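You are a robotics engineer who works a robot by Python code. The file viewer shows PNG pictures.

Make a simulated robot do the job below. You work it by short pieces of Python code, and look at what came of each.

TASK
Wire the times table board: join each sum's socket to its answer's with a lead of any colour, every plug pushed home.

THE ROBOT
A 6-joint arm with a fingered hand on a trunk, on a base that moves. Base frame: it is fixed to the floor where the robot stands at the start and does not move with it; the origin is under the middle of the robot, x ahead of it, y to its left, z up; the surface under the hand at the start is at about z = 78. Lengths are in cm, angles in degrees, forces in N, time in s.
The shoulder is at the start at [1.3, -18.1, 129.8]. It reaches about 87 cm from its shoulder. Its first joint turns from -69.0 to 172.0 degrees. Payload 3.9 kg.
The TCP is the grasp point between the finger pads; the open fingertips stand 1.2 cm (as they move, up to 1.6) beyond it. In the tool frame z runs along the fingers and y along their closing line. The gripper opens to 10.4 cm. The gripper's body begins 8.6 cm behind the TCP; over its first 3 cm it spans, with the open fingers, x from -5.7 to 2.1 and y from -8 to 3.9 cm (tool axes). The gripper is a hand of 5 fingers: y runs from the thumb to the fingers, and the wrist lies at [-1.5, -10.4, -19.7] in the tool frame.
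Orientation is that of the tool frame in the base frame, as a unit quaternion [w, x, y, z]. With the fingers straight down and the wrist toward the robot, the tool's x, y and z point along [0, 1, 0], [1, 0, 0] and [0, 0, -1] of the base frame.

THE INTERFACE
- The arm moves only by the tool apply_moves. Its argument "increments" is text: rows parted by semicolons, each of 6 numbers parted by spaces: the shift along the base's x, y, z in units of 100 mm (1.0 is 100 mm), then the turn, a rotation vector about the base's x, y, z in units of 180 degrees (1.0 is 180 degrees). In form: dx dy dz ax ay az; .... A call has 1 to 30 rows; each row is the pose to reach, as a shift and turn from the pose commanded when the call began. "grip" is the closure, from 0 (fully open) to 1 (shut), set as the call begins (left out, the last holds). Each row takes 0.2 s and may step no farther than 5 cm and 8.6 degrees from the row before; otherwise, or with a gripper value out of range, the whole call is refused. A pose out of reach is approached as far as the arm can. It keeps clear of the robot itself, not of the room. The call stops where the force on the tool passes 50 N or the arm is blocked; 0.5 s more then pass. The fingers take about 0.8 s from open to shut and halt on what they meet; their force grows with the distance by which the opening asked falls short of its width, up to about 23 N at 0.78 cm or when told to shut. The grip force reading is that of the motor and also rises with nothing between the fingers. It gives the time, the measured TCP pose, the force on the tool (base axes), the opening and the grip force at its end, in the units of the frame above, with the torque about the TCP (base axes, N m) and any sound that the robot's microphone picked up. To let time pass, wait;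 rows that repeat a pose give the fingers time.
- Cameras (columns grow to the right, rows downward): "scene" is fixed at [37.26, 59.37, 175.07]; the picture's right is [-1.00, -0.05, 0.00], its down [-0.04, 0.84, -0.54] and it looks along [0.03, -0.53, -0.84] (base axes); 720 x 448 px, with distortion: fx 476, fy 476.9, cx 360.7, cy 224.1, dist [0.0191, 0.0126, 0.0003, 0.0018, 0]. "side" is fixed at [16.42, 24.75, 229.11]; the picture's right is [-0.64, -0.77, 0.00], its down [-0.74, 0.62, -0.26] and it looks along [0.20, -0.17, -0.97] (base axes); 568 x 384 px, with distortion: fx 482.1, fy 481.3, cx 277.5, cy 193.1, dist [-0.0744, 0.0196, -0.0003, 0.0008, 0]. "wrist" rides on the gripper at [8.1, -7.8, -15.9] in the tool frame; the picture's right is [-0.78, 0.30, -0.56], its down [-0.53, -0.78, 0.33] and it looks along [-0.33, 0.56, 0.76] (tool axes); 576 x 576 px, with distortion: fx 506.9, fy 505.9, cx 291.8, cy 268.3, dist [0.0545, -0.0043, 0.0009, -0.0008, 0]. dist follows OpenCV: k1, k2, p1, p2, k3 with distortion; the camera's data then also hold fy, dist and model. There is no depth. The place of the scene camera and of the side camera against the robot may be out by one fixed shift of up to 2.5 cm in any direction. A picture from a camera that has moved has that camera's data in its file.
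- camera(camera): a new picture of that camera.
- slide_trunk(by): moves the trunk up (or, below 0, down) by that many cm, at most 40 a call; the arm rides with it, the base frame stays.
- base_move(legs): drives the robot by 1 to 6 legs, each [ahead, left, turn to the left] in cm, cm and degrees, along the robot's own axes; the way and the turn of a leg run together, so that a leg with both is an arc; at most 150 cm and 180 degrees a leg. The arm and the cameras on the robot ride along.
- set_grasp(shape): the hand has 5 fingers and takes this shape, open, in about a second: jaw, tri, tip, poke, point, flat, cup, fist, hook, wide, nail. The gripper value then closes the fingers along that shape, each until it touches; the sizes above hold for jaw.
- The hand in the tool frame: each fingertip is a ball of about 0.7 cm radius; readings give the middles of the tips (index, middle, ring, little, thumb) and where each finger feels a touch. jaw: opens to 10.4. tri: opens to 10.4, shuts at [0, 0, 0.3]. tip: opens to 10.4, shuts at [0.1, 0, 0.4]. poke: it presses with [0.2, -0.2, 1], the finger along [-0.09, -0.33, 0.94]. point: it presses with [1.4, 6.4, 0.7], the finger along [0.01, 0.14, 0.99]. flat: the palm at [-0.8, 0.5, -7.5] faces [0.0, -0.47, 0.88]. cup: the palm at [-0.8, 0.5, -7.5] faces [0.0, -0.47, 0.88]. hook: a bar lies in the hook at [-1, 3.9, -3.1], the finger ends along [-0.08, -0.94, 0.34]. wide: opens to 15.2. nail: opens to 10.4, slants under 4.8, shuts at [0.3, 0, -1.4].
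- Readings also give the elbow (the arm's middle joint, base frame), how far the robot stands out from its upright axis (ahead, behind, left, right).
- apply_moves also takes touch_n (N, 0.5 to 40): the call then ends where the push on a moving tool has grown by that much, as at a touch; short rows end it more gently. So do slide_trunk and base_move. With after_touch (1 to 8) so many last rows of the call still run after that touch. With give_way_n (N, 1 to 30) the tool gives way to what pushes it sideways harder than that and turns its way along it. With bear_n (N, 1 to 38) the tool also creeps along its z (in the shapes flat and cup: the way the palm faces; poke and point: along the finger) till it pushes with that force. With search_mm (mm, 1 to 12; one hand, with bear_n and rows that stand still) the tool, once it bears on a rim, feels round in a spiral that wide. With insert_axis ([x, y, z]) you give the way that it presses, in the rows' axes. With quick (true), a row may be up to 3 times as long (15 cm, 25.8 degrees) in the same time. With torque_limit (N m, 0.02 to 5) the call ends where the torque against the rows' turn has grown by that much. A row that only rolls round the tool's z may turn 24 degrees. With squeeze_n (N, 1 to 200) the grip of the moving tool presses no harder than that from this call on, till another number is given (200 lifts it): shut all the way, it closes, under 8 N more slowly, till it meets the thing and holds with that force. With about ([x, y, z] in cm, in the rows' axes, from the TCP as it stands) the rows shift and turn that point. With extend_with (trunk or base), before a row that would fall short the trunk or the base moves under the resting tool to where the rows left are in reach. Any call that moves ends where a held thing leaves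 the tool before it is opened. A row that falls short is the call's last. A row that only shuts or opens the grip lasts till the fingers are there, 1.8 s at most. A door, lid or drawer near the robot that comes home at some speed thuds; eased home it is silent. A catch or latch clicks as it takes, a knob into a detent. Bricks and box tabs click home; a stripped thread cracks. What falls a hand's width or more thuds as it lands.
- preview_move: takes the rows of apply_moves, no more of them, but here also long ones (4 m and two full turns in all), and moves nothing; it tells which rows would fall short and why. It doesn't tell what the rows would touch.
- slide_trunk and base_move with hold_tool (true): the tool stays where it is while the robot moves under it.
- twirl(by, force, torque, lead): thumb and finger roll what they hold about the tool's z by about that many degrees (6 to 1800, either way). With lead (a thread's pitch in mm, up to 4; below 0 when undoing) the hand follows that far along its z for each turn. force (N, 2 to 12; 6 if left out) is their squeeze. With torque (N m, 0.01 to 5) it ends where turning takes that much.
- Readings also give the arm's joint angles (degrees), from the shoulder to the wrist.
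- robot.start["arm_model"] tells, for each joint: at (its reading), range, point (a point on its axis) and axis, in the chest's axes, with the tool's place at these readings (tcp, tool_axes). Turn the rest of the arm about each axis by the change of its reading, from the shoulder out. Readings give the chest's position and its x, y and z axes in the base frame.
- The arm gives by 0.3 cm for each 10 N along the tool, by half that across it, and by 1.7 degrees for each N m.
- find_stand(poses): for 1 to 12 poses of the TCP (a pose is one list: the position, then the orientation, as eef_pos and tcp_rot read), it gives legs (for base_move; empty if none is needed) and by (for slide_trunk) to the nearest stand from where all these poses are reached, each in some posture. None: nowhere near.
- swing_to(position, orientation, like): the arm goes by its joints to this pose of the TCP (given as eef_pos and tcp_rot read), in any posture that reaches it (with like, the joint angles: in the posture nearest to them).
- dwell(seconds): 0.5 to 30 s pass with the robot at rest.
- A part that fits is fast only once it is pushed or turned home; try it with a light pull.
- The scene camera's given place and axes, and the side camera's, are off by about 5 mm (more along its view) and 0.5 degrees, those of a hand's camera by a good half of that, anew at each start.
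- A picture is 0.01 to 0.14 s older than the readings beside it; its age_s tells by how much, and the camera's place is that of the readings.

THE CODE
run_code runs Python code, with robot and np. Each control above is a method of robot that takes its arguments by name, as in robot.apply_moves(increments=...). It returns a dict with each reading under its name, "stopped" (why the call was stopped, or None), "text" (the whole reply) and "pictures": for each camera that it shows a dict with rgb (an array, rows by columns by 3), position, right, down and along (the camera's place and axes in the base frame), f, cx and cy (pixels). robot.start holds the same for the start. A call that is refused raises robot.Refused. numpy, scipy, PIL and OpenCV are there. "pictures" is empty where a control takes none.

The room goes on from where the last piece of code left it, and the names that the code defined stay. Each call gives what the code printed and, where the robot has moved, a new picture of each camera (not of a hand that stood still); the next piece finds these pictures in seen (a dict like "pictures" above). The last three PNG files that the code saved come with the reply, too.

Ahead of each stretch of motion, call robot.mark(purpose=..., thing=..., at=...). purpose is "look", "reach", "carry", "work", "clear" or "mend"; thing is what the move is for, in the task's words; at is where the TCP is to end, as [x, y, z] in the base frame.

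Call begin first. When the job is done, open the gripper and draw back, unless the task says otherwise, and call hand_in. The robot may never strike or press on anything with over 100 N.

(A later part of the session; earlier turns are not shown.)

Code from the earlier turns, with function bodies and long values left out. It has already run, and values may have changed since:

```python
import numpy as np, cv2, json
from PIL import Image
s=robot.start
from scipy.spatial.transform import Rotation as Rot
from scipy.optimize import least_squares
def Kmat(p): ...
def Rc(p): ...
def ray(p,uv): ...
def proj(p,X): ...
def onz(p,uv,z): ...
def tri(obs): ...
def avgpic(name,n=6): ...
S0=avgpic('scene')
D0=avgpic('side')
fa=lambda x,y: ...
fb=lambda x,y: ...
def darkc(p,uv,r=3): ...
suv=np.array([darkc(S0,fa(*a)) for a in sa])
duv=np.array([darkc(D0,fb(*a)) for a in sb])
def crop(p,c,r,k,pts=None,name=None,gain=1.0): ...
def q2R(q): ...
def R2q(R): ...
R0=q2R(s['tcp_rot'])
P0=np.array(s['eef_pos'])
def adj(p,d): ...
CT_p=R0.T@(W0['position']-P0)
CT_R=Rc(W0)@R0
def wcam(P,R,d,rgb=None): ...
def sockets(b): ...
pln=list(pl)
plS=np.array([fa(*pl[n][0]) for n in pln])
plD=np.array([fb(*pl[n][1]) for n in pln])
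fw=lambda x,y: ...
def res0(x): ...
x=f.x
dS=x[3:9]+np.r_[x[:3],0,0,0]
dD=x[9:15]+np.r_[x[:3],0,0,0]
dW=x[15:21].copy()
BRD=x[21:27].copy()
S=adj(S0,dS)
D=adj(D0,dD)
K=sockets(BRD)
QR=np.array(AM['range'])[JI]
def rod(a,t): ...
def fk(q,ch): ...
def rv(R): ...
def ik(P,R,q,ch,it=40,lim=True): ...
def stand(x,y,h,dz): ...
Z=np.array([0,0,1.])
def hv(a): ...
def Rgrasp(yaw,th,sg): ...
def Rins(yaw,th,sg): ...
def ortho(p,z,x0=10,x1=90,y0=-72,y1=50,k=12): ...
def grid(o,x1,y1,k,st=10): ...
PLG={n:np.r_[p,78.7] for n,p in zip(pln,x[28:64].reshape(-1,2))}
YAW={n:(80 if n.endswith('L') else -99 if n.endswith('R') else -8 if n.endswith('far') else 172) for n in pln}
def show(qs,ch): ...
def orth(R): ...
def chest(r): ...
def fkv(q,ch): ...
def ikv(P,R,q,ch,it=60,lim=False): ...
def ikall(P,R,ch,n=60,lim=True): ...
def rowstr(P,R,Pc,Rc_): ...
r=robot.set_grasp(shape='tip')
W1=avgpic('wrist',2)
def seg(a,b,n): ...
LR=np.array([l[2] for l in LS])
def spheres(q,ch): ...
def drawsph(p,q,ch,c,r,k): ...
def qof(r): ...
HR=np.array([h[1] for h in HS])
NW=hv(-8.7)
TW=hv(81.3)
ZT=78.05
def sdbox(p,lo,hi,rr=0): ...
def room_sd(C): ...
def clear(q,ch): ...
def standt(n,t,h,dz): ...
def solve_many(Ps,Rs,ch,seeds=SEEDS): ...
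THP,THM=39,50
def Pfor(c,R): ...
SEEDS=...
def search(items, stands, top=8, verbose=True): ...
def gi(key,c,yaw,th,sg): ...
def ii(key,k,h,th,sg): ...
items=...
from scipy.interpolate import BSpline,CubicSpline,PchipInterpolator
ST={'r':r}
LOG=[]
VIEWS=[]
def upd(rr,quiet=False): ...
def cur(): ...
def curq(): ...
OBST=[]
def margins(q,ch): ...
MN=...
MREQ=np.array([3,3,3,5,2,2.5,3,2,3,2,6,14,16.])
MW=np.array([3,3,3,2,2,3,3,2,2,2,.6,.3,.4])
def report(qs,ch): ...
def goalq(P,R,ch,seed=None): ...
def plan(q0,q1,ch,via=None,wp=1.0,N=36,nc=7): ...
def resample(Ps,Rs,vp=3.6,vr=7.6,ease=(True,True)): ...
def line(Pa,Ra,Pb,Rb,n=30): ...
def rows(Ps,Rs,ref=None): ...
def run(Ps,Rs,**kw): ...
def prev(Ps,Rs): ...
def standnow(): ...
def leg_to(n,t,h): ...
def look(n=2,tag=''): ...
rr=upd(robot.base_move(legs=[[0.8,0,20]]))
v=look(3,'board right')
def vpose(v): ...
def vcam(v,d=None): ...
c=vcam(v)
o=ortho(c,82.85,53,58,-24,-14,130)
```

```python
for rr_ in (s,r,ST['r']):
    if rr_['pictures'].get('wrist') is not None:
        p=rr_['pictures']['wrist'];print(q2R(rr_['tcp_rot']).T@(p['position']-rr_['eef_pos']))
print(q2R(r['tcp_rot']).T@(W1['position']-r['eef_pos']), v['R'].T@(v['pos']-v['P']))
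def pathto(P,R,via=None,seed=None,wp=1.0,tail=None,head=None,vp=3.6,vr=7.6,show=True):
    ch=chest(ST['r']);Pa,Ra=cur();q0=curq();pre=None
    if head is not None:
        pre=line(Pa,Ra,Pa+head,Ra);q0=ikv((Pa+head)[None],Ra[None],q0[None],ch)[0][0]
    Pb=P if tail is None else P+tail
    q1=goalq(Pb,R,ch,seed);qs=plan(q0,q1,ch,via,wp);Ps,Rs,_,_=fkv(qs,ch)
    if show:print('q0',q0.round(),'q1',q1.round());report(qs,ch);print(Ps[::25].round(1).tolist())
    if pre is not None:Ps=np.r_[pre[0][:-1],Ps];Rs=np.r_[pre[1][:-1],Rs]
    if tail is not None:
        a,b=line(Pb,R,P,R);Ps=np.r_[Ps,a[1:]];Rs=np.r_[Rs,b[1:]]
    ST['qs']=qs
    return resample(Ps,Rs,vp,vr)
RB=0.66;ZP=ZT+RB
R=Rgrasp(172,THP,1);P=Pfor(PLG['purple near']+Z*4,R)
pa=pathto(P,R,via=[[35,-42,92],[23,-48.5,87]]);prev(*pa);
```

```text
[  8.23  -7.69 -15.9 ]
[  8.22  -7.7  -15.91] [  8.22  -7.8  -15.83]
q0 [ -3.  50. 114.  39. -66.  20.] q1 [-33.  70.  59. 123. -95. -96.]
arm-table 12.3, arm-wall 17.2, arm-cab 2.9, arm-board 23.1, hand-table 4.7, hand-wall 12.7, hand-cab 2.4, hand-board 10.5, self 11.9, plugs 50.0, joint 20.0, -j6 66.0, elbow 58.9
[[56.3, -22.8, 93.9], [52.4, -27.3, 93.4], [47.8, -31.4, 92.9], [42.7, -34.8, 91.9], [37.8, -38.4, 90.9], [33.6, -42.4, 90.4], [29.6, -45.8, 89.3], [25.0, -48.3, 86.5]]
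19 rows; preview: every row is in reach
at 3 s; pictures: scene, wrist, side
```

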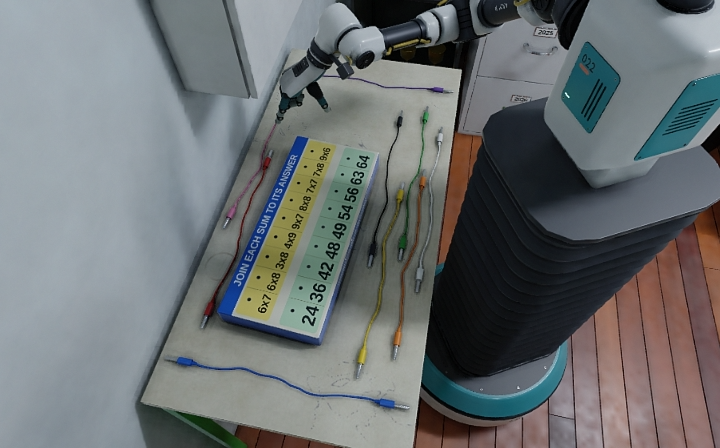

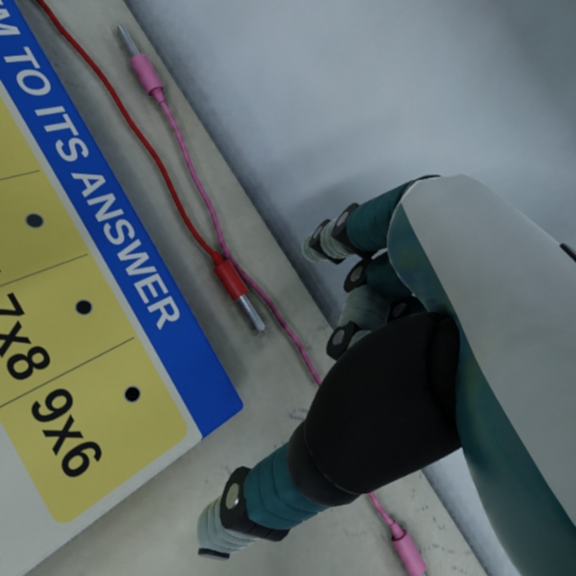

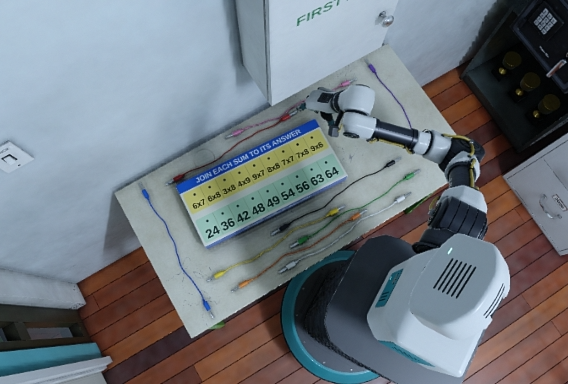

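```python
robot.mark(purpose='reach',thing='near plug of the purple lead',at=P.round(1).tolist())
rr=run(*pa,grip=0.68);print(rr['fingertips'],P,np.degrees(Rot.from_matrix(cur()[1]@R.T).as_rotvec()),rr['chest position'])
v=look(3,'purple near pre');c=vcam(v);print(vpose(v)[0])
PL={'Lb':2.7,'rb':0.66,'Lp':3.0,'rp':0.32}
def contour(cam,c,a,D=PL):
    """3D silhouette points with outward 3D normals and part ids"""
    o=np.array(cam['position']);vv=c-o;vp=vv-(vv@a)*a;d=np.linalg.norm(vp);e=vp/d;n=np.cross(a,e);X=[];Nn=[];I=[]
    hb=D['Lb']/2
    for sgn in(1,-1):
        for rad,ts,idn in((D['rb'],np.linspace(-hb+.2,hb-.2,12),0),(D['rp'],np.linspace(hb+.55,hb+D['Lp']-D['rp']-.1,11),1)):
            m=sgn*n*np.sqrt(1-(rad/d)**2)-e*rad/d
            for t in ts:X.append(c+a*t+rad*m);Nn.append(m);I.append(idn)
    for end in(1,-1):
        ce=c+a*hb*end;facing=(o-ce)@a*end>0
        for ph in np.radians(np.linspace(-70,70,11)):
            m=(e if facing else -e)*np.cos(ph)+n*np.sin(ph)
            if facing and abs(np.sin(ph))*D['rb']<.47:continue
            X.append(ce+D['rb']*m);Nn.append(a*end*.9+.3*m);I.append(2 if end>0 else 3)
    ct=c+a*(hb+D['Lp']-D['rp']);w=(ct-o)/np.linalg.norm(ct-o);ap=a-(a@w)*w;ap/=np.linalg.norm(ap);nn=np.cross(w,ap)
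    for ph in np.radians(np.linspace(-70,70,9)):
        m=ap*np.cos(ph)+nn*np.sin(ph);X.append(ct+D['rp']*m);Nn.append(m);I.append(4)
    return np.array(X),np.array(Nn),np.array(I)
def showplug(cam,c,a,name,r=110,k=5,extra=None,D=PL,gain=1.3):
    o,(x0,y0,k)=crop(cam,proj(cam,c+a*1.2),r,k,extra,gain=gain);X,_,_=contour(cam,c,a,D)
    for u in proj(cam,X):cv2.circle(o,(int(round((u[0]-x0+.5)*k-.5)),int(round((u[1]-y0+.5)*k-.5))),2,(0,255,0),-1)
    if name:Image.fromarray(o).save(name)
    return o
showplug(c,PLG['purple near'],hv(172),'a.png',140,4,proj(c,v['tips']@v['R'].T+v['P']));
```

```text
t 6.8 stop None P [21.55, -49.48, 82.74] F [-0.3, -0.1, -0.5] T [0.02, -0.01, 0.01] w 3.33 0.0 q [-35.  71.  61. 125. -93. -96.]
    joints allow a turn about the tool's z of : [20.0, -20.0]
[[-0.05, 2.27, 0.35], [-0.86, -0.41, -4.77], [-2.49, -0.72, -5.46], [-3.62, -0.82, -6.2], [0.05, -2.32, 0.28]] [ 21.62 -49.42  82.93] [ 0.2  -0.15  0.02] [-1.58, -1.47, 129.67]
[ 21.52 -49.52  82.68]
at 7 s; pictures: scene, wrist, side, a.png
```

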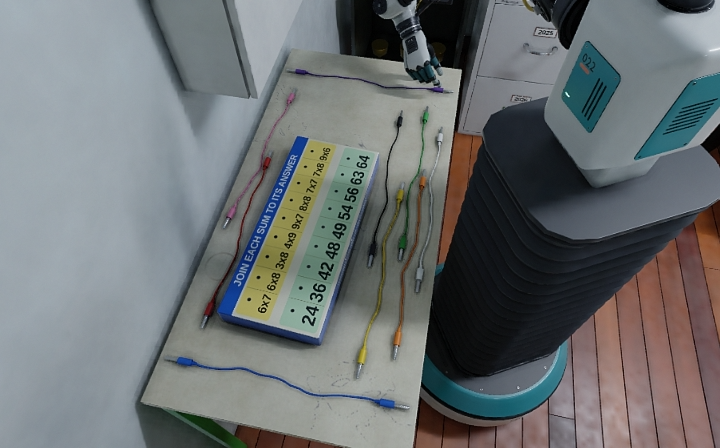

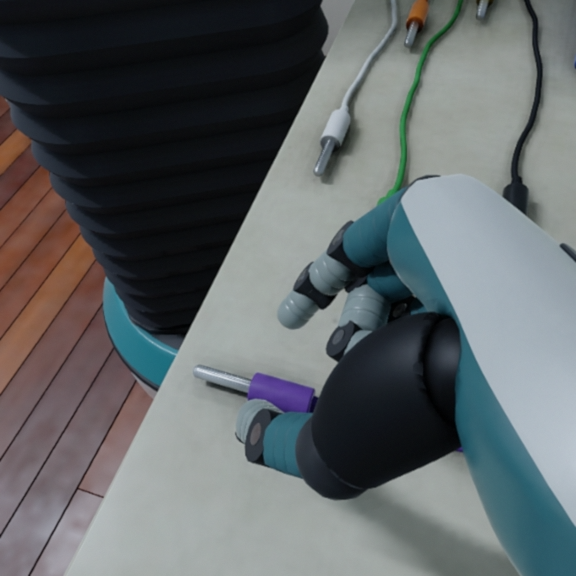

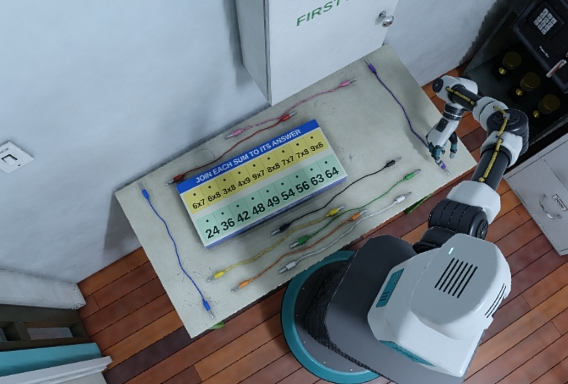

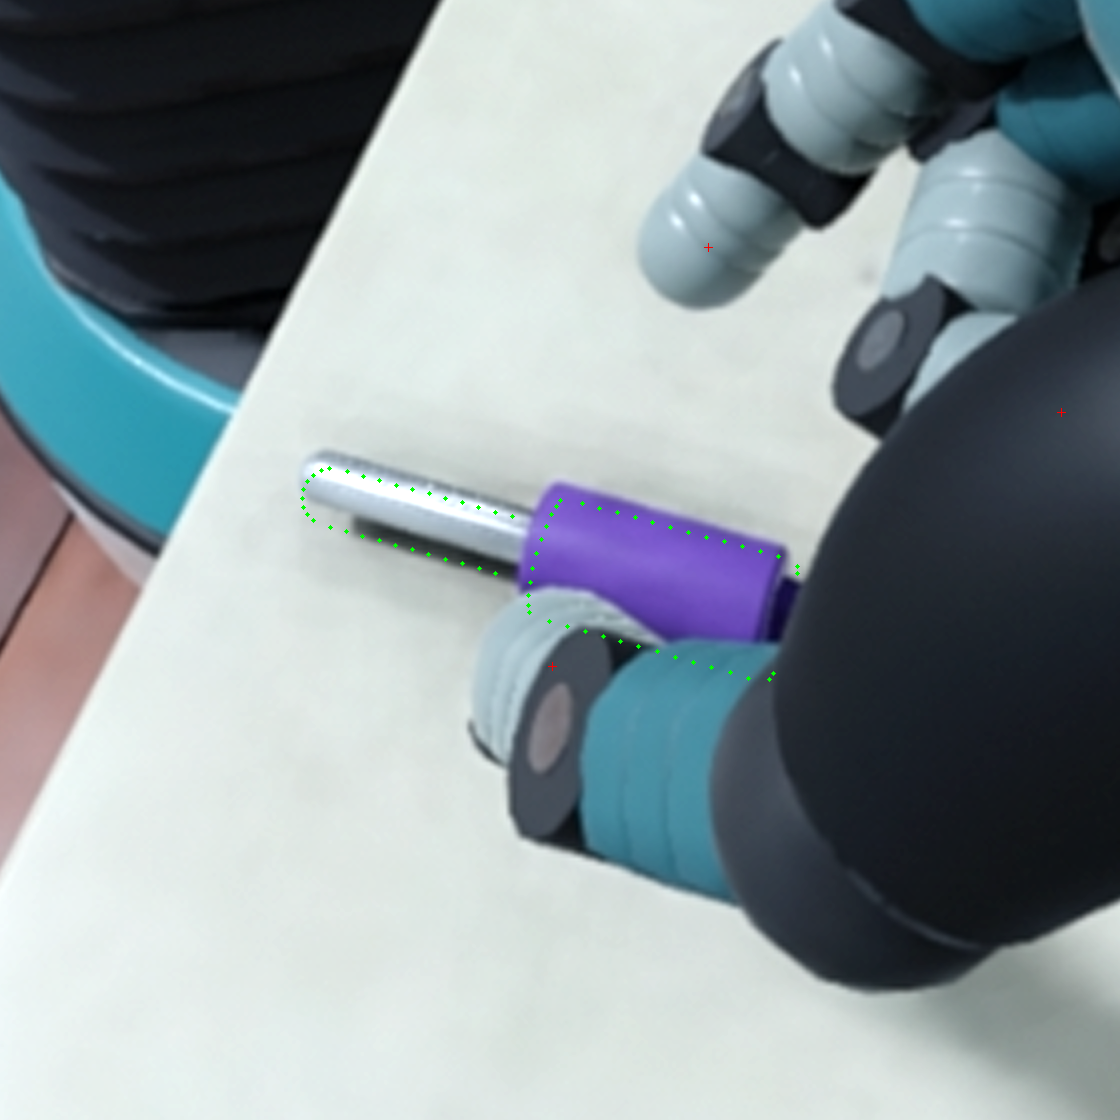

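```python
from scipy.ndimage import map_coordinates,gaussian_filter
CW=wcam(np.zeros(3),np.eye(3),dW)
def onx(uv,x_=0):
    d=ray(CW,uv);return CW['position']+d*(x_-CW['position'][0])/d[0]
print([onx(u).round(1) for u in[(268,438),(290,446),(325,455),(385,400),(315,285),(352,245)]])
def handmask(tips,grow=0.0):
    C_=wcam(np.zeros(3),np.eye(3),dW);m=np.zeros((576,576),np.uint8);t=np.array(tips[4]);i=np.array(tips[0]);dy=t[1]+2.32;di=i[1]-2.27
    th=[(t,.72),(np.array([0,-2.7+dy*.85,-1.4]),.95),(np.array([0,-3.3+dy*.55,-3.8]),1.15),(np.array([0,-3.4+dy*.3,-6]),1.9),(np.array([0,-2.6,-9.5]),2.0)]
    ix=[(i,.66),(np.array([0,2.9+di*.8,-1.3]),.85),(np.array([.2,3.5+di*.5,-3.6]),.95),(np.array([.4,2.5,-8]),1.2)]
    ms=[]
    for chn in(th,ix):
        m=np.zeros((576,576),np.uint8)
        for (a,ra),(b,rb_) in zip(chn[:-1],chn[1:]):
            for u in np.linspace(0,1,10):
                p=a+(b-a)*u;uv=proj(C_,p);cv2.circle(m,(int(uv[0]),int(uv[1])),int((ra+(rb_-ra)*u+grow)*506/((p-C_['position'])@C_['along'])),1,-1)
        ms.append(m)
    cv2.fillPoly(ms[0],[np.array([(388,240),(400,190),(460,170),(576,240),(576,576),(500,576),(455,450),(400,310)])],1)
    return ms
def edges(cam,c,a,w,mask=None,D=PL,parts=(0,1,2,3,4),sig=.7):
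    X,Nn,I=contour(cam,c,a,D);u=proj(cam,X);n=proj(cam,X+.02*Nn)-u
    # make side normals square to the edge
    ta=proj(cam,X+.02*a)-u;ta/=np.linalg.norm(ta,axis=1)[:,None]+1e-9;sd_=I<2;n[sd_]-=ta[sd_]*(n[sd_]*ta[sd_]).sum(1)[:,None]
    n/=np.linalg.norm(n,axis=1)[:,None]+1e-9
    if 'lab' not in cam:cam['lab']=gaussian_filter(cv2.cvtColor(cam['rgb'].astype(np.float32)/255,cv2.COLOR_RGB2Lab),(sig,sig,0))
    ts=np.arange(-w-.5,w+.51,.25);pp=u[:,None]+n[:,None]*ts[None,:,None]
    pr=np.stack([map_coordinates(cam['lab'][...,k],[pp[...,1],pp[...,0]],order=1,mode='nearest') for k in range(3)],-1)
    g=pr[:,4:]-pr[:,:-4];tt=ts[2:-2];wt=np.where(np.isin(I,(1,4))[:,None],[1,1.5,1.5],[.5,1.3,1.3]);g=np.linalg.norm(g*wt[:,None],axis=-1)
    j=(g*np.exp(-.5*(tt/(w*.9))**2)).argmax(1);
    for it in range(3):
        k=np.arange(len(j));j=np.clip(j+(g[k,np.minimum(j+1,len(tt)-1)]>g[k,j])-1*(g[k,np.maximum(j-1,0)]>g[k,j]),0,len(tt)-1)
    ok=(g[k,j]>1.5)&np.isin(I,parts)&(j>0)&(j<len(tt)-1);H,W_=cam['rgb'].shape[:2];ok&=(u[:,0]>2)&(u[:,0]<W_-3)&(u[:,1]>2)&(u[:,1]<H-3)
    if mask is not None:ok&=mask[np.clip(u[:,1].astype(int),0,H-1),np.clip(u[:,0].astype(int),0,W_-1)]==0
    return u+n*tt[j][:,None],n,ok,np.minimum(g[k,j]/5,1)
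def fitplug(cam,pose,x0,prior,mask=None,ws=(8,5,3,2,2),parts=(0,1,2,3,4),dims=False):
    x_=np.array(x0,float);Dof=lambda x_:dict(zip(PL,x_[-4:])) if dims else PL
    for w in ws:
        e,n,ok,wt=edges(cam,*pose(x_),w,mask,Dof(x_),parts);n0=len(e)
        def f_(y):
            X=contour(cam,*pose(y),Dof(x_) if False else Dof(y))[0]
            if len(X)!=n0:return np.full(ok.sum()+len(prior(y)),9.)
            return np.r_[(((proj(cam,X)-e)*n).sum(1)*wt)[ok]/.7,prior(y)]
        sol=least_squares(f_,x_,loss='cauchy',f_scale=max(1,w/3));x_=sol.x
    return x_,(int(ok.sum()),round(float(np.median(np.abs(sol.fun[:ok.sum()]))*.7),2))
def fittable(cam,c,yaw,mask=None,z=None,**kw):
    z=ZP if z is None else z
    x_,qq=fitplug(cam,lambda y:(np.r_[y[:2],z],hv(y[2])),[c[0],c[1],yaw],lambda y:np.r_[(y[:2]-c[:2])/3,(y[2]-yaw)/30],mask,**kw)
    return np.r_[x_[:2],z],x_[2],qq
mk=handmask(v['tips'],.05);mm=mk[0]|mk[1]
cc,yw,qq=fittable(c,PLG['purple near'],172,mm);print(cc,yw,qq)
xd,qq=fitplug(c,lambda y:(np.r_[y[:2],ZP],hv(y[2])),[*cc[:2],yw,*PL.values()],lambda y:np.zeros(1),mm,ws=(3,2,2),dims=True);print(xd,qq)
c2=dict(c);c2['rgb']=c['rgb'].copy();c2['rgb'][cv2.Canny(mm*255,50,100)>0]=(255,0,0)
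showplug(c2,cc,hv(yw),'a.png',140,4,gain=1)
FITS={}
ims=[]
for vi,n in [(0,'pink R'),(1,'red R'),(1,'pink L'),(1,'pink R'),(2,'white R'),(2,'purple near')]:
    cam=vcam(VIEWS[vi]);mk=handmask(VIEWS[vi]['tips'],.05);a_,b_,qq=fittable(cam,PLG[n],YAW[n],mk[0]|mk[1],ws=(6,4,3,2,2));FITS[vi,n]=(a_,b_);print(vi,n,a_,b_,qq,PLG[n])
    xd,qq=fitplug(cam,lambda y:(np.r_[y[:2],ZP],hv(y[2])),[*a_[:2],b_,*PL.values()],lambda y:np.zeros(1),mk[0]|mk[1],ws=(2,2),dims=True);print('    ',xd[3:],qq)
    ims.append(showplug(cam,a_,hv(b_),None,70,3,gain=1.1))
Image.fromarray(np.vstack([np.hstack(ims[:3]),np.hstack(ims[3:])])).save('b.png')
```

```text
[array([ 0. , -3.1, -1. ]), array([ 0. , -3.4, -2.5]), array([ 0. , -3.8, -4.4]), array([ 0. , -2.5, -6.4]), array([ 0. ,  3.4, -0.7]), array([ 0. ,  4.7, -2.5])]
[ 21.2  -49.23  78.71] 173.82390661297936 (42, 0.42)
[ 21.21 -49.26 173.82   2.69   0.7    2.98   0.35] (44, 0.25)
0 pink R [ 63.64 -44.46  78.71] -103.37176215253027 (44, 0.21) [ 63.6  -44.44  78.7 ]
     [  2.71   0.68 -13.05   0.33] (58, 0.19)
1 red R [ 66.93 -20.35  78.71] -98.11954894737185 (74, 0.26) [ 66.97 -20.38  78.7 ]
     [2.76 0.65 3.   0.26] (76, 0.22)
1 pink L [73.19 -4.3  78.71] 74.98593923180316 (70, 0.33) [73.33 -4.24 78.7 ]
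     [2.68 0.67 2.97 0.25] (70, 0.19)
1 pink R [ 63.63 -44.17  78.71] -102.68409715784438 (22, 0.21) [ 63.6  -44.44  78.7 ]
     [23.09  0.66  3.    0.32] (10, 0.28)
2 white R [ 21.57 -30.61  78.71] -99.06187558334129 (66, 0.26) [ 21.51 -30.8   78.7 ]
     [2.64 0.69 3.06 0.31] (67, 0.21)
2 purple near [ 21.2  -49.23  78.71] 173.9687208403501 (43, 0.45) [ 21.36 -49.38  78.7 ]
     [2.7  0.7  2.97 0.35] (44, 0.26)
at 7 s; pictures: a.png, b.png
```

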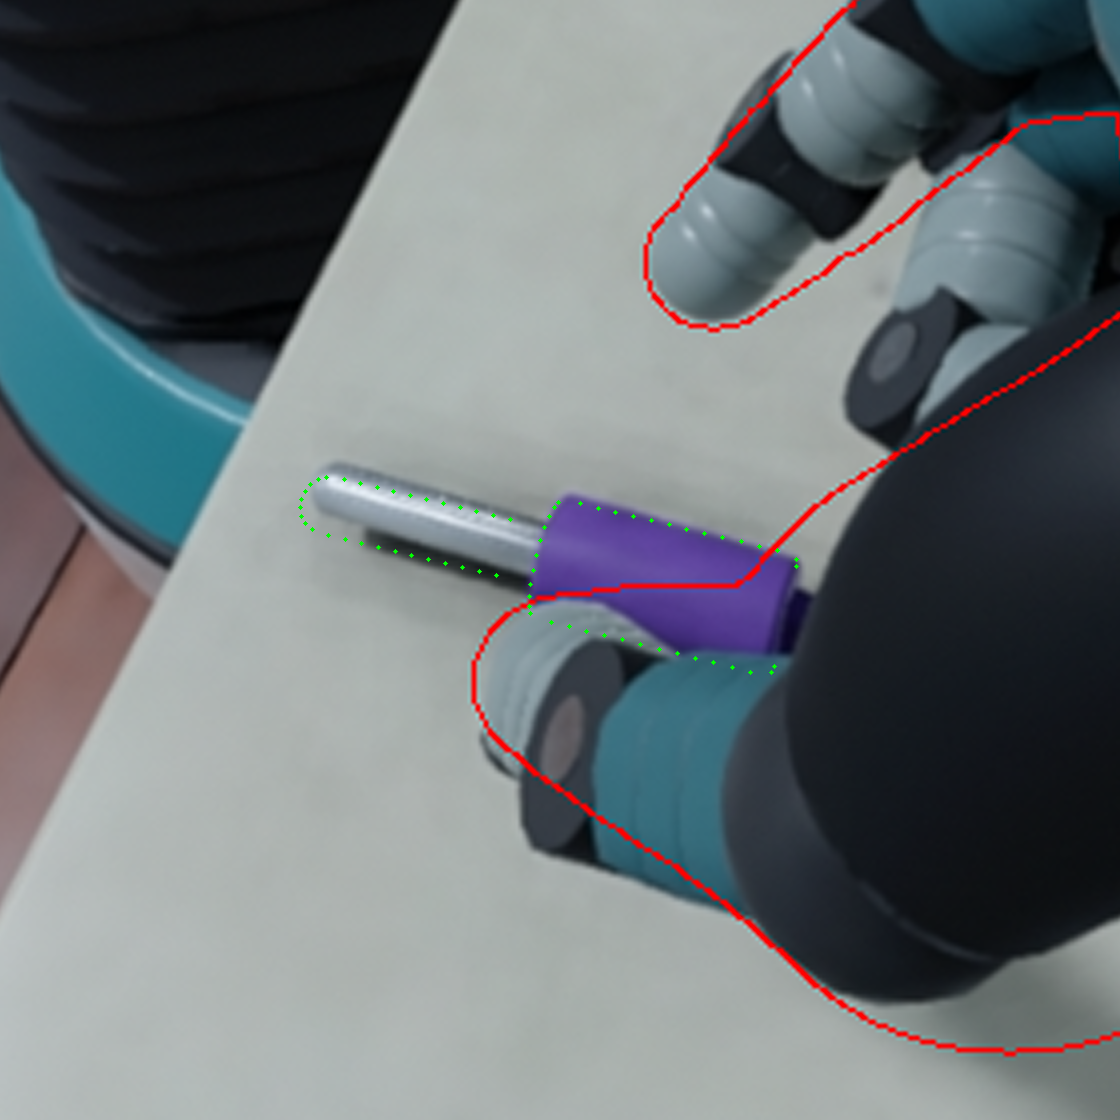

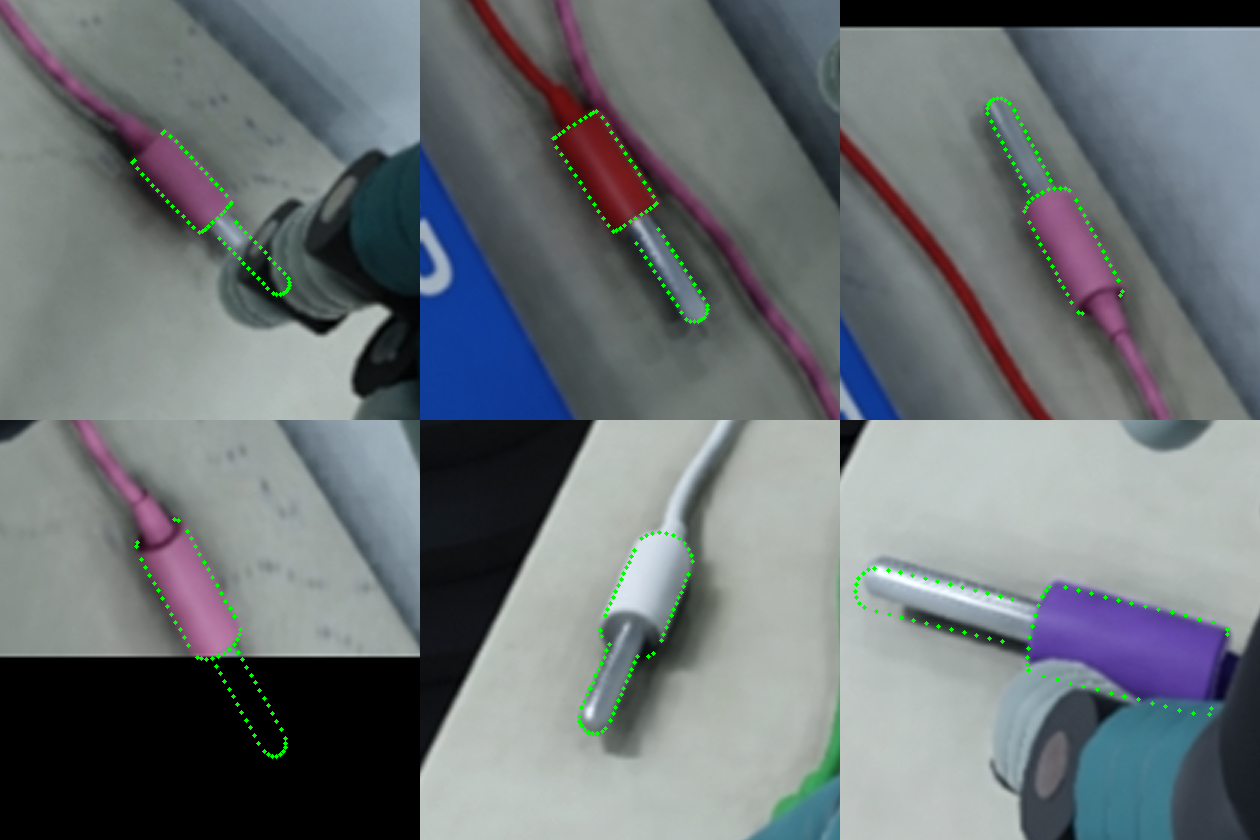

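```python
PL={'Lb':2.7,'rb':0.675,'Lp':2.95,'rp':0.3}
EW={'pin':[.12,1.5,2.5],'body':[.3,1.3,1.3]}
def edges(cam,c,a,w,mask=None,D=PL,parts=(0,1,2,3,4),sig=.7):
    X,Nn,I=contour(cam,c,a,D);u=proj(cam,X);n=proj(cam,X+.02*Nn)-u
    ta=proj(cam,X+.02*a)-u;ta/=np.linalg.norm(ta,axis=1)[:,None]+1e-9;sd_=I<2;n[sd_]-=ta[sd_]*(n[sd_]*ta[sd_]).sum(1)[:,None]
    n/=np.linalg.norm(n,axis=1)[:,None]+1e-9
    if 'lab' not in cam:cam['lab']=gaussian_filter(cv2.cvtColor(cam['rgb'].astype(np.float32)/255,cv2.COLOR_RGB2Lab),(sig,sig,0))
    ts=np.arange(-w-.5,w+.51,.25);pp=u[:,None]+n[:,None]*ts[None,:,None]
    pr=np.stack([map_coordinates(cam['lab'][...,k],[pp[...,1],pp[...,0]],order=1,mode='nearest') for k in range(3)],-1)
    g=pr[:,4:]-pr[:,:-4];tt=ts[2:-2];wt=np.where(np.isin(I,(1,4))[:,None],EW['pin'],EW['body']);g=np.linalg.norm(g*wt[:,None],axis=-1)
    j=(g*np.exp(-.5*(tt/(w*.9))**2)).argmax(1);k=np.arange(len(j))
    for it in range(3):
        j=np.clip(j+(g[k,np.minimum(j+1,len(tt)-1)]>g[k,j])-1*(g[k,np.maximum(j-1,0)]>g[k,j]),0,len(tt)-1)
    ok=(g[k,j]>1.5)&np.isin(I,parts)&(j>0)&(j<len(tt)-1);H,W_=cam['rgb'].shape[:2];ok&=(u[:,0]>2)&(u[:,0]<W_-3)&(u[:,1]>2)&(u[:,1]<H-3)
    if mask is not None:ok&=mask[np.clip(u[:,1].astype(int),0,H-1),np.clip(u[:,0].astype(int),0,W_-1)]==0
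    return u+n*tt[j][:,None],n,ok,np.minimum(g[k,j]/5,1)
contour.__defaults__=(PL,);showplug.__defaults__=(110,5,None,PL,1.1)
def handmask(tips,grow=0.0):
    C_=wcam(np.zeros(3),np.eye(3),dW);t=np.array(tips[4]);i=np.array(tips[0]);dy=t[1]+2.32;di=i[1]-2.27
    th=[(t,.68),(np.array([0,-3.05+dy*.85,-1.0]),.75),(np.array([0,-3.45+dy*.7,-2.5]),.85),(np.array([0,-3.7+dy*.5,-4.4]),1.0),(np.array([0,-2.6+dy*.3,-6.4]),1.75),(np.array([0,-2.0,-9]),1.7)]
    ix=[(i,.66),(np.array([0,3.4+di*.8,-.7]),.85),(np.array([0,4.7+di*.5,-2.5]),.95),(np.array([.4,3,-8]),1.2)]
    ms=[]
    for chn in(th,ix):
        m=np.zeros((576,576),np.uint8)
        for (a,ra),(b,rb_) in zip(chn[:-1],chn[1:]):
            for u in np.linspace(0,1,10):
                p=a+(b-a)*u;uv=proj(C_,p);cv2.circle(m,(int(round(uv[0])),int(round(uv[1]))),int(round((ra+(rb_-ra)*u+grow)*506/((p-C_['position'])@C_['along']))),1,-1)
        ms.append(m)
    cv2.fillPoly(ms[0],[np.array([(388,240),(400,190),(460,170),(576,240),(576,576),(500,576),(455,450),(400,310)])],1)
    return ms
ims=[];POBS=[]
for vi,n in [(0,'pink R'),(1,'red R'),(1,'pink L'),(1,'pink R'),(2,'white R'),(2,'purple near')]:
    cam=vcam(VIEWS[vi]);mk=handmask(VIEWS[vi]['tips'],.05);a_,b_,qq=fittable(cam,PLG[n],YAW[n],mk[0]|mk[1],ws=(6,4,3,2,2));print(vi,n,a_,b_,qq,PLG[n]);POBS.append((vi,pln.index(n),proj(cam,a_)))
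    if vi==2 or n in('red R','pink L'):
        xd,qq=fitplug(cam,lambda y:(np.r_[y[:2],ZP],hv(y[2])),[*a_[:2],b_,*PL.values()],lambda y:np.zeros(1),mk[0]|mk[1],ws=(2,2),dims=True);print('    ',xd[3:],qq)
    ims.append(showplug(cam,a_,hv(b_),None,70,3))
Image.fromarray(np.vstack([np.hstack(ims[:3]),np.hstack(ims[3:])])).save('b.png')
def sockfit(cam,k,k_=30,r=0.9,Kk=None):
    c=(K if Kk is None else Kk)[k];o=ortho(cam,c[2],c[0]-r,c[0]+r,c[1]-r,c[1]+r,k_).astype(float);g=o[...,1];bg=np.median(g)
    m=(g<(bg+g.min())/2).astype(np.uint8);n,lb,stt,cen=cv2.connectedComponentsWithStats(m)
    if n<2:return None
    j=1+stt[1:,4].argmax();ar=stt[j,4]/k_**2;w,h=stt[j,2]/k_,stt[j,3]/k_
    if not(.33<ar<.66 and .6<w<1.05 and .6<h<1.05) or g.min()>.62*bg:return None
    return np.array([c[0]+r-cen[j,1]/k_,c[1]+r-cen[j,0]/k_,c[2]])
SOBS=[]
def addsockets(vi,skip=(),verbose=True):
    cam=vcam(VIEWS[vi]);u=proj(cam,K);mk=handmask(VIEWS[vi]['tips'],.4);out={}
    for k in range(18):
        if k in skip or not((u[k]>12).all() and (u[k]<564).all()) or (K[k]-cam['position'])@cam['along']<5 or (mk[0]|mk[1])[int(u[k,1]),int(u[k,0])]:continue
        p=sockfit(cam,k)
        if p is not None:SOBS.append((vi,k,proj(cam,p)));out[k]=(p-K[k])[:2]
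    if verbose:print('sockets',{k:o_.round(2).tolist() for k,o_ in out.items()})
    return out
addsockets(1)
TOBS=[(2,np.array([-0.05,2.27,0.35]),np.array([289.6,313.2]))]
crop(vcam(VIEWS[2]),(290,312),25,16,[proj(CW,[-0.05,2.27,0.35])],'a.png');print(proj(CW,[-0.05,2.27,0.35]))
```

```text
0 pink R [ 63.64 -44.45  78.71] -103.05536066054405 (43, 0.19) [ 63.6  -44.44  78.7 ]
1 red R [ 66.93 -20.36  78.71] -98.62977990234846 (76, 0.44) [ 66.97 -20.38  78.7 ]
     [2.76 0.64 2.99 0.33] (76, 0.23)
1 pink L [73.19 -4.29 78.71] 76.25792207748712 (70, 0.25) [73.33 -4.24 78.7 ]
     [2.66 0.68 2.94 0.32] (70, 0.21)
1 pink R [ 63.64 -44.16  78.71] -103.30442357914978 (32, 0.25) [ 63.6  -44.44  78.7 ]
2 white R [ 21.58 -30.58  78.71] -98.7604067408038 (66, 0.25) [ 21.51 -30.8   78.7 ]
     [2.63 0.69 2.82 0.31] (66, 0.17)
2 purple near [ 21.2  -49.23  78.71] 170.81919845479862 (55, 0.25) [ 21.36 -49.38  78.7 ]
     [5.69 0.66 2.97 0.29] (49, 0.21)
sockets {6: [0.06, 0.12], 7: [0.07, 0.14], 8: [0.08, 0.16]}
[293.89 314.91]
at 7 s; pictures: b.png, a.png
```

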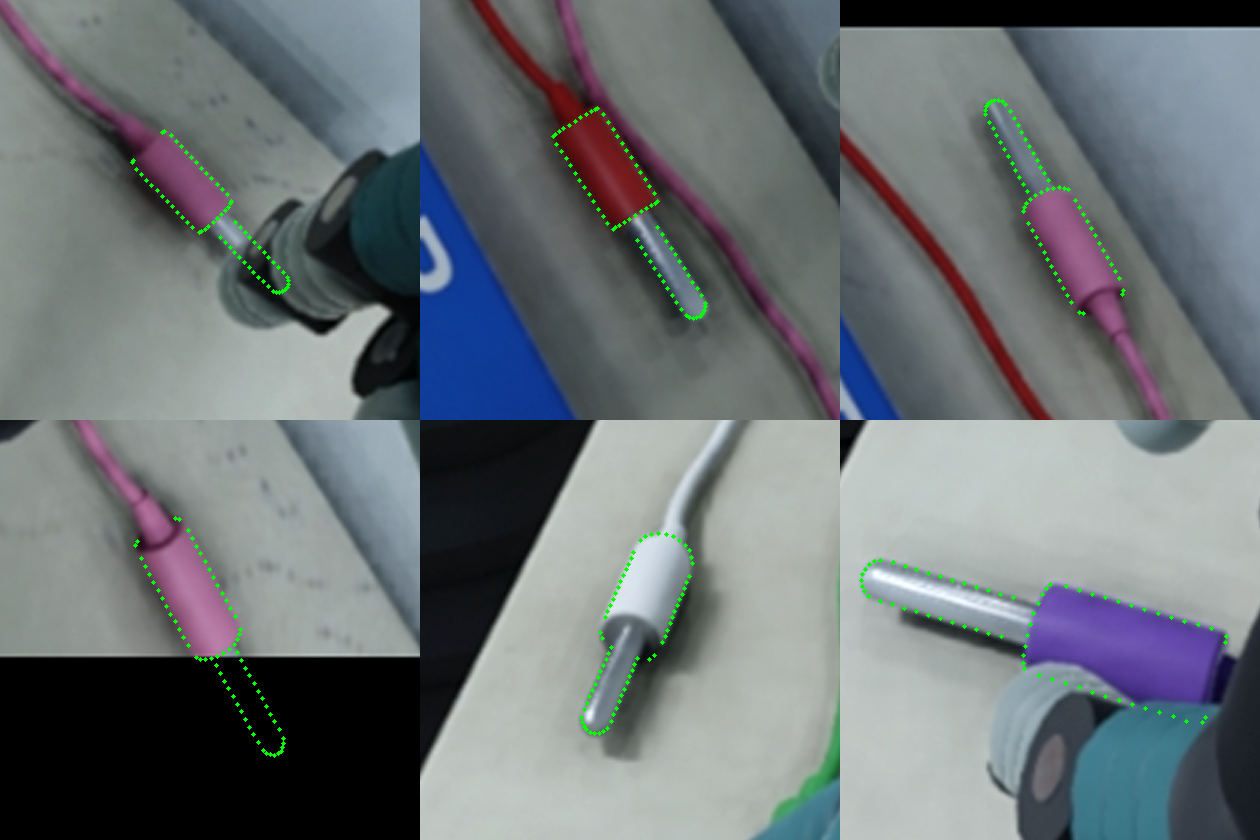

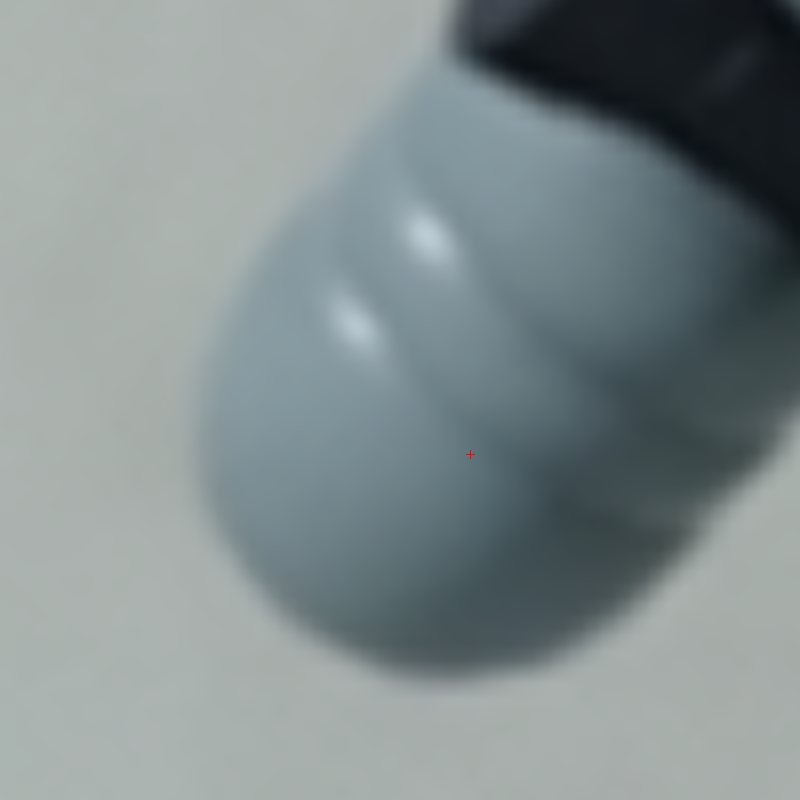

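```python
TOBS=[(np.array([-0.05,2.27,0.35]),np.array([292.3,313.7]))]
ZOBS={'zp':(78.65,.5),'zb':(82.8,2)}
XB=np.r_[x[:64]]
def ba(verbose=True):
    global dS,dD,dW,BRD,K,S,D,ZP,ZT,XB,CW
    vs=sorted({o[0] for o in SOBS}|{o[0] for o in POBS});VP={i:vpose(VIEWS[i]) for i in vs}
    so={i:([o[1] for o in SOBS if o[0]==i],np.array([o[2] for o in SOBS if o[0]==i])) for i in vs};po={i:([o[1] for o in POBS if o[0]==i],np.array([o[2] for o in POBS if o[0]==i])) for i in vs}
    tips0=np.array(s['fingertips'])@R0.T+P0
    def res(x_):
        sh=x_[0:3];a=x_[3:9].copy();b_=x_[9:15].copy();w=x_[15:21];b=x_[21:27];zp=x_[27];PLx=np.c_[x_[28:64].reshape(-1,2),np.full(18,zp)]
        r_=[sh/1.5,a[:3]/.5,a[3:]/.5,b_[:3]/.5,b_[3:]/.5,w[:3]/.25,w[3:]/.3,[(zp-ZOBS['zp'][0])/ZOBS['zp'][1],(b[2]-ZOBS['zb'][0])/ZOBS['zb'][1]]]
        a[:3]+=sh;b_[:3]+=sh;S_=adj(S0,a);D_=adj(D0,b_);K_=sockets(b)
        r_+=[(proj(S_,K_)-suv).ravel()/.15,(proj(D_,K_)-duv).ravel()/.15,(proj(S_,PLx)-plS).ravel()/.6,(proj(D_,PLx)-plD).ravel()/.6]
        r_+=[(proj(S_,tips0[[0,4]])-[[333.6,66.6],[380.55,65.75]]).ravel()/.8,(proj(D_,tips0[0])-[371.05,98.85])/.8]
        C_=wcam(np.zeros(3),np.eye(3),w);r_+=[(proj(C_,p)-u)/1.2 for p,u in TOBS]
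        for j,i in enumerate(vs):
            e=x_[64+6*j:70+6*j];cam=wcam(VP[i][0]+e[:3],rod(e[3:]/(np.linalg.norm(e[3:])+1e-12),np.radians(np.linalg.norm(e[3:])))@VP[i][1],w);r_+=[e[:3]/.05,e[3:]/.1]
            if so[i][0]:r_.append((proj(cam,K_[so[i][0]])-so[i][1]).ravel()/.5)
            if po[i][0]:r_.append((proj(cam,PLx[po[i][0]])-po[i][1]).ravel()/1.)
        return np.concatenate(r_)
    f=least_squares(res,np.r_[XB[:64],np.zeros(6*len(vs))],loss='soft_l1',f_scale=2);x_=f.x;XB=x_[:64].copy()
    dS=x_[3:9]+np.r_[x_[:3],0,0,0];dD=x_[9:15]+np.r_[x_[:3],0,0,0];dW=x_[15:21].copy();BRD=x_[21:27].copy();K=sockets(BRD);S=adj(S0,dS);D=adj(D0,dD);ZP=x_[27];ZT=ZP-PL['rb'];CW=wcam(np.zeros(3),np.eye(3),dW)
    if verbose:
        sg=np.sqrt(np.diag(np.linalg.inv(f.jac.T@f.jac)));print('cost %.1f n %d'%(f.cost,len(f.fun)),'W',dW,'+-',sg[15:21],'\nboard',BRD.round(3).tolist(),'+-',sg[21:27],'zp %.2f +- %.2f'%(ZP,sg[27]));print('view errs',np.abs(x_[64:].reshape(-1,6)).max(0))
    return x_
xx=ba()
for i,n in enumerate(pln):PLG[n]=np.r_[XB[28+2*i:30+2*i],ZP]
v=VIEWS[2];c=vcam(v);mk=handmask(v['tips'],.05);cc,yw,qq=fittable(c,PLG['purple near'],171,mk[0]|mk[1],ws=(4,3,2,2));print(cc,yw,qq)
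```

```text
cost 15.5 n 211 W [-0.22 -0.22 -0.34  0.03 -0.06  0.05] +- [0.1  0.11 0.13 0.21 0.21 0.2 ] 
board [54.773, 0.285, 82.941, -12.623, 5.221, 9.547] +- [0.16 0.12 0.16 0.18 0.02 0.04] zp 78.71 +- 0.15
view errs [0.   0.02 0.02 0.02 0.03 0.03]
[ 21.26 -49.29  78.71] 170.98274032660785 (55, 0.25)
at 7 s; pictures: none, as the robot has not moved
```

```python
TIPC=np.array([0.0,0,0.32]);BACK=0.2
R=Rgrasp(yw,THP,1);gp=cc-hv(yw)*BACK;P=Pfor(gp,R);Pa,Ra=cur()
a=resample(*line(Pa,Ra,P+Z*.45,R),vp=.9,ease=(True,False))
Ps=np.r_[a[0],[P+Z*(.45-.07*i) for i in range(1,13)]];Rs=np.r_[a[1],[R]*12]
robot.mark(purpose='reach',thing='near plug of the purple lead',at=P.round(1).tolist())
rr=run(Ps,Rs,touch_n=2);print(rr['text']);print('target',P)
tp=np.array(rr['fingertips'])@cur()[1].T+cur()[0];print(tp)
v=look(2,'purple near down');c=vcam(v);mk=handmask(v['tips'],.05);c3,y3,qq=fittable(c,cc,yw,mk[0]|mk[1],ws=(4,3,2,2));print(c3,y3,qq);showplug(c,c3,hv(y3),'a.png',120,4);
```

```text
t 10.0 stop stopped in row 11: the force on the tool changed by as much as was asked; the commanded pose now lies on the row's line, as far along as the tool got P [21.64, -49.27, 79.16] F [0.3, 1.2, 1.9] T [-0.04, 0.04, 0.05] w 3.32 0.1 q [-22.  62.  51. 111. -99. -97.]
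    touch : [None, None, None, None, [-0.49, -2.64, 1.13]]
    joints allow a turn about the tool's z of : [40.0, -10.0]
    stopped in row 11 : the force on the tool changed by as much as was asked; the commanded pose now lies on the row's line, as far along as the tool got
clock: 10.0
eef_pos: [21.64, -49.27, 79.16]
tcp_rot: [-0.333, 0.074, 0.94, 0.028]
contact_force: [0.3, 1.2, 1.9]
torque: [-0.04, 0.04, 0.05]
grip_width: 3.32
gripper_force: 0.1
shape: tip
fingertips: [[-0.05, 2.27, 0.35], [-0.86, -0.41, -4.77], [-2.49, -0.72, -5.46], [-3.62, -0.82, -6.2], [0.05, -2.32, 0.28]]
touch: [-, -, -, -, [-0.49, -2.64, 1.13]]
joint angles: [-21.5, 61.5, 0.0, 50.8, 110.9, -99.2, -96.6]
elbow: [15.53, -45.1, 113.88]
joints allow a turn about the tool's z of: [40.0, -10.0]
trunk travel left (down, up): [-40.0, 5.7]
robot x, y, heading: [0.51, -0.15, 20.3]
stands out: [28.4, 30.3, 28.4, 75.1]
chest position: [-1.58, -1.46, 129.67]
chest axes: [[0.9383, 0.3458, -0.0089], [-0.3457, 0.9383, 0.0046], [0.0099, -0.0012, 1.0]]
stopped in row 11: the force on the tool changed by as much as was asked; the commanded pose now lies on the row's line, as far along as the tool got
target [ 21.65 -49.36  78.96]
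[[ 21.82 -47.    78.86]
 [ 25.2  -50.26  82.32]
 [ 26.83 -50.84  81.83]
 [ 28.14 -51.15  81.69]
 [ 21.06 -51.53  78.97]]
[ 21.37 -49.28  78.71] 171.32019572637805 (70, 0.32)
at 10 s; pictures: scene, wrist, side, a.png
```

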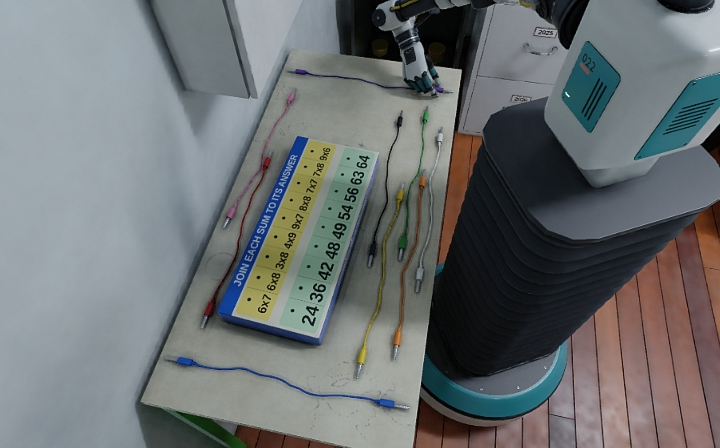

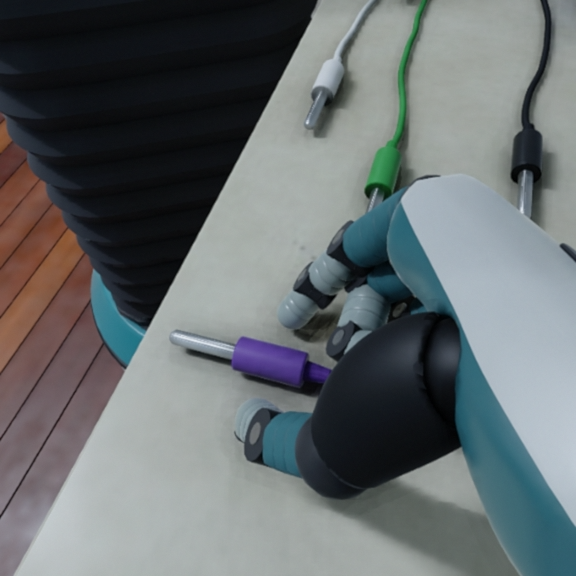

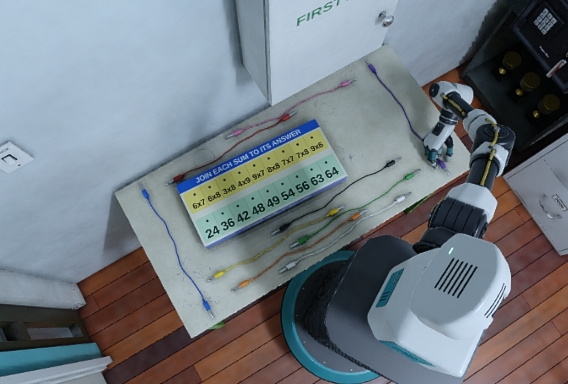

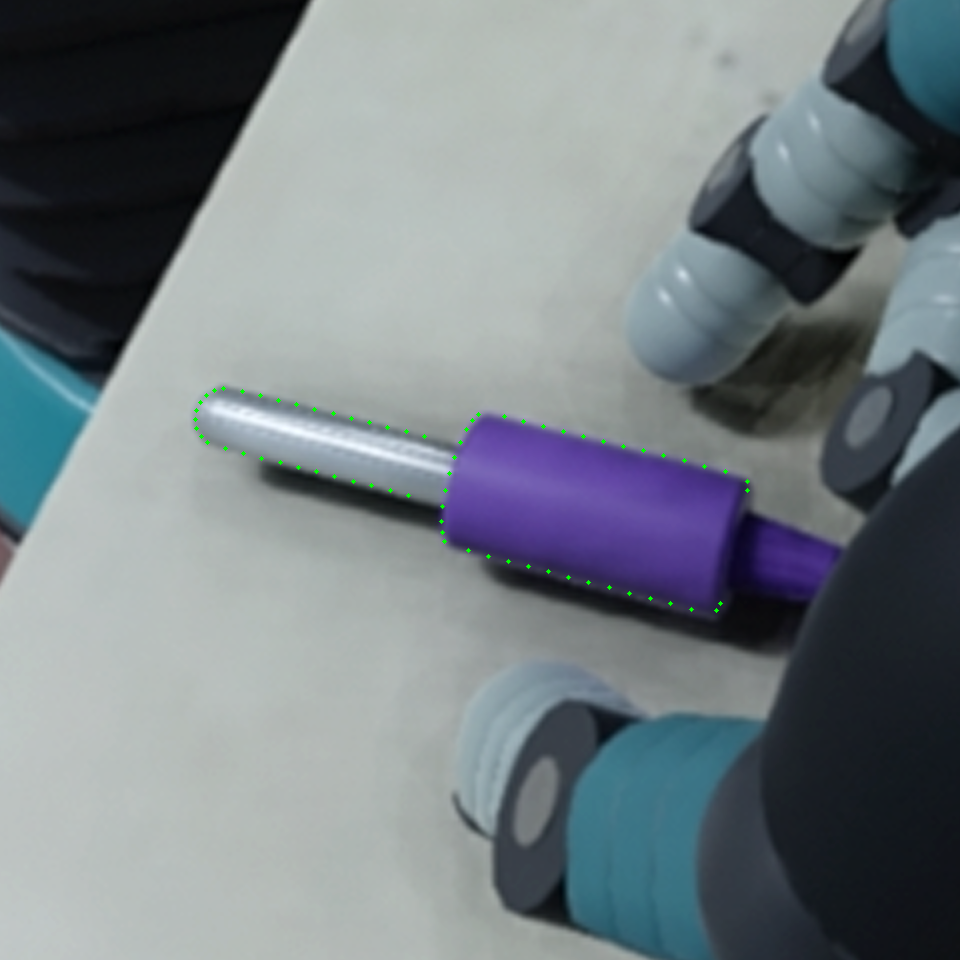

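```python
POBS.append((3,1,proj(c,c3)))
Pa,Ra=cur()
rr=upd(robot.apply_moves(increments=rows([Pa+Z*.04],[Ra]),grip=1.0,squeeze_n=20));print(rr['text'])
v=look(2,'purple near shut');c=vcam(v);mk=handmask(v['tips'],.05);c4,y4,qq=fittable(c,c3,y3,mk[0],ws=(6,4,3,2,2));print(c4,y4,qq);showplug(c,c4,hv(y4),'a.png',120,4)
Pv,Rv=vpose(v);print('in tool',Rv.T@(c4-Pv),Rv.T@hv(y4))
```

```text
t 11.8 stop None P [21.47, -49.21, 79.75] F [0.3, 0.1, 5.0] T [0.01, 0.03, -0.01] w 0.68 17.2 q [-24.  63.  53. 113. -98. -96.]
    touch : [[-0.27, 0.3, 0.79], None, None, None, [-0.23, -0.72, 0.66]]
    joints allow a turn about the tool's z of : [40.0, -10.0]
clock: 11.8
eef_pos: [21.47, -49.21, 79.75]
tcp_rot: [-0.334, 0.074, 0.939, 0.026]
contact_force: [0.3, 0.1, 5.0]
torque: [0.01, 0.03, -0.01]
grip_width: 0.68
gripper_force: 17.2
shape: tip
fingertips: [[0.17, 0.42, 0.29], [-0.86, -0.37, -5.16], [-2.52, -0.65, -6.11], [-3.61, -0.69, -6.59], [0.2, -0.87, 0.11]]
touch: [[-0.27, 0.3, 0.79], -, -, -, [-0.23, -0.72, 0.66]]
joint angles: [-24.0, 62.9, 0.0, 53.1, 113.4, -98.0, -95.9]
elbow: [14.75, -45.32, 114.41]
joints allow a turn about the tool's z of: [40.0, -10.0]
trunk travel left (down, up): [-40.0, 5.7]
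robot x, y, heading: [0.51, -0.15, 20.3]
stands out: [28.4, 30.3, 28.4, 74.9]
chest position: [-1.67, -1.39, 129.67]
chest axes: [[0.9383, 0.3458, -0.0087], [-0.3458, 0.9383, 0.0035], [0.0094, -0.0002, 1.0]]
[ 21.3  -49.43  78.71] 170.01757357389292 (36, 0.53)
in tool [-0.43 -0.3   0.98] [0.78 0.02 0.63]
at 12 s; pictures: scene, wrist, side, a.png
```

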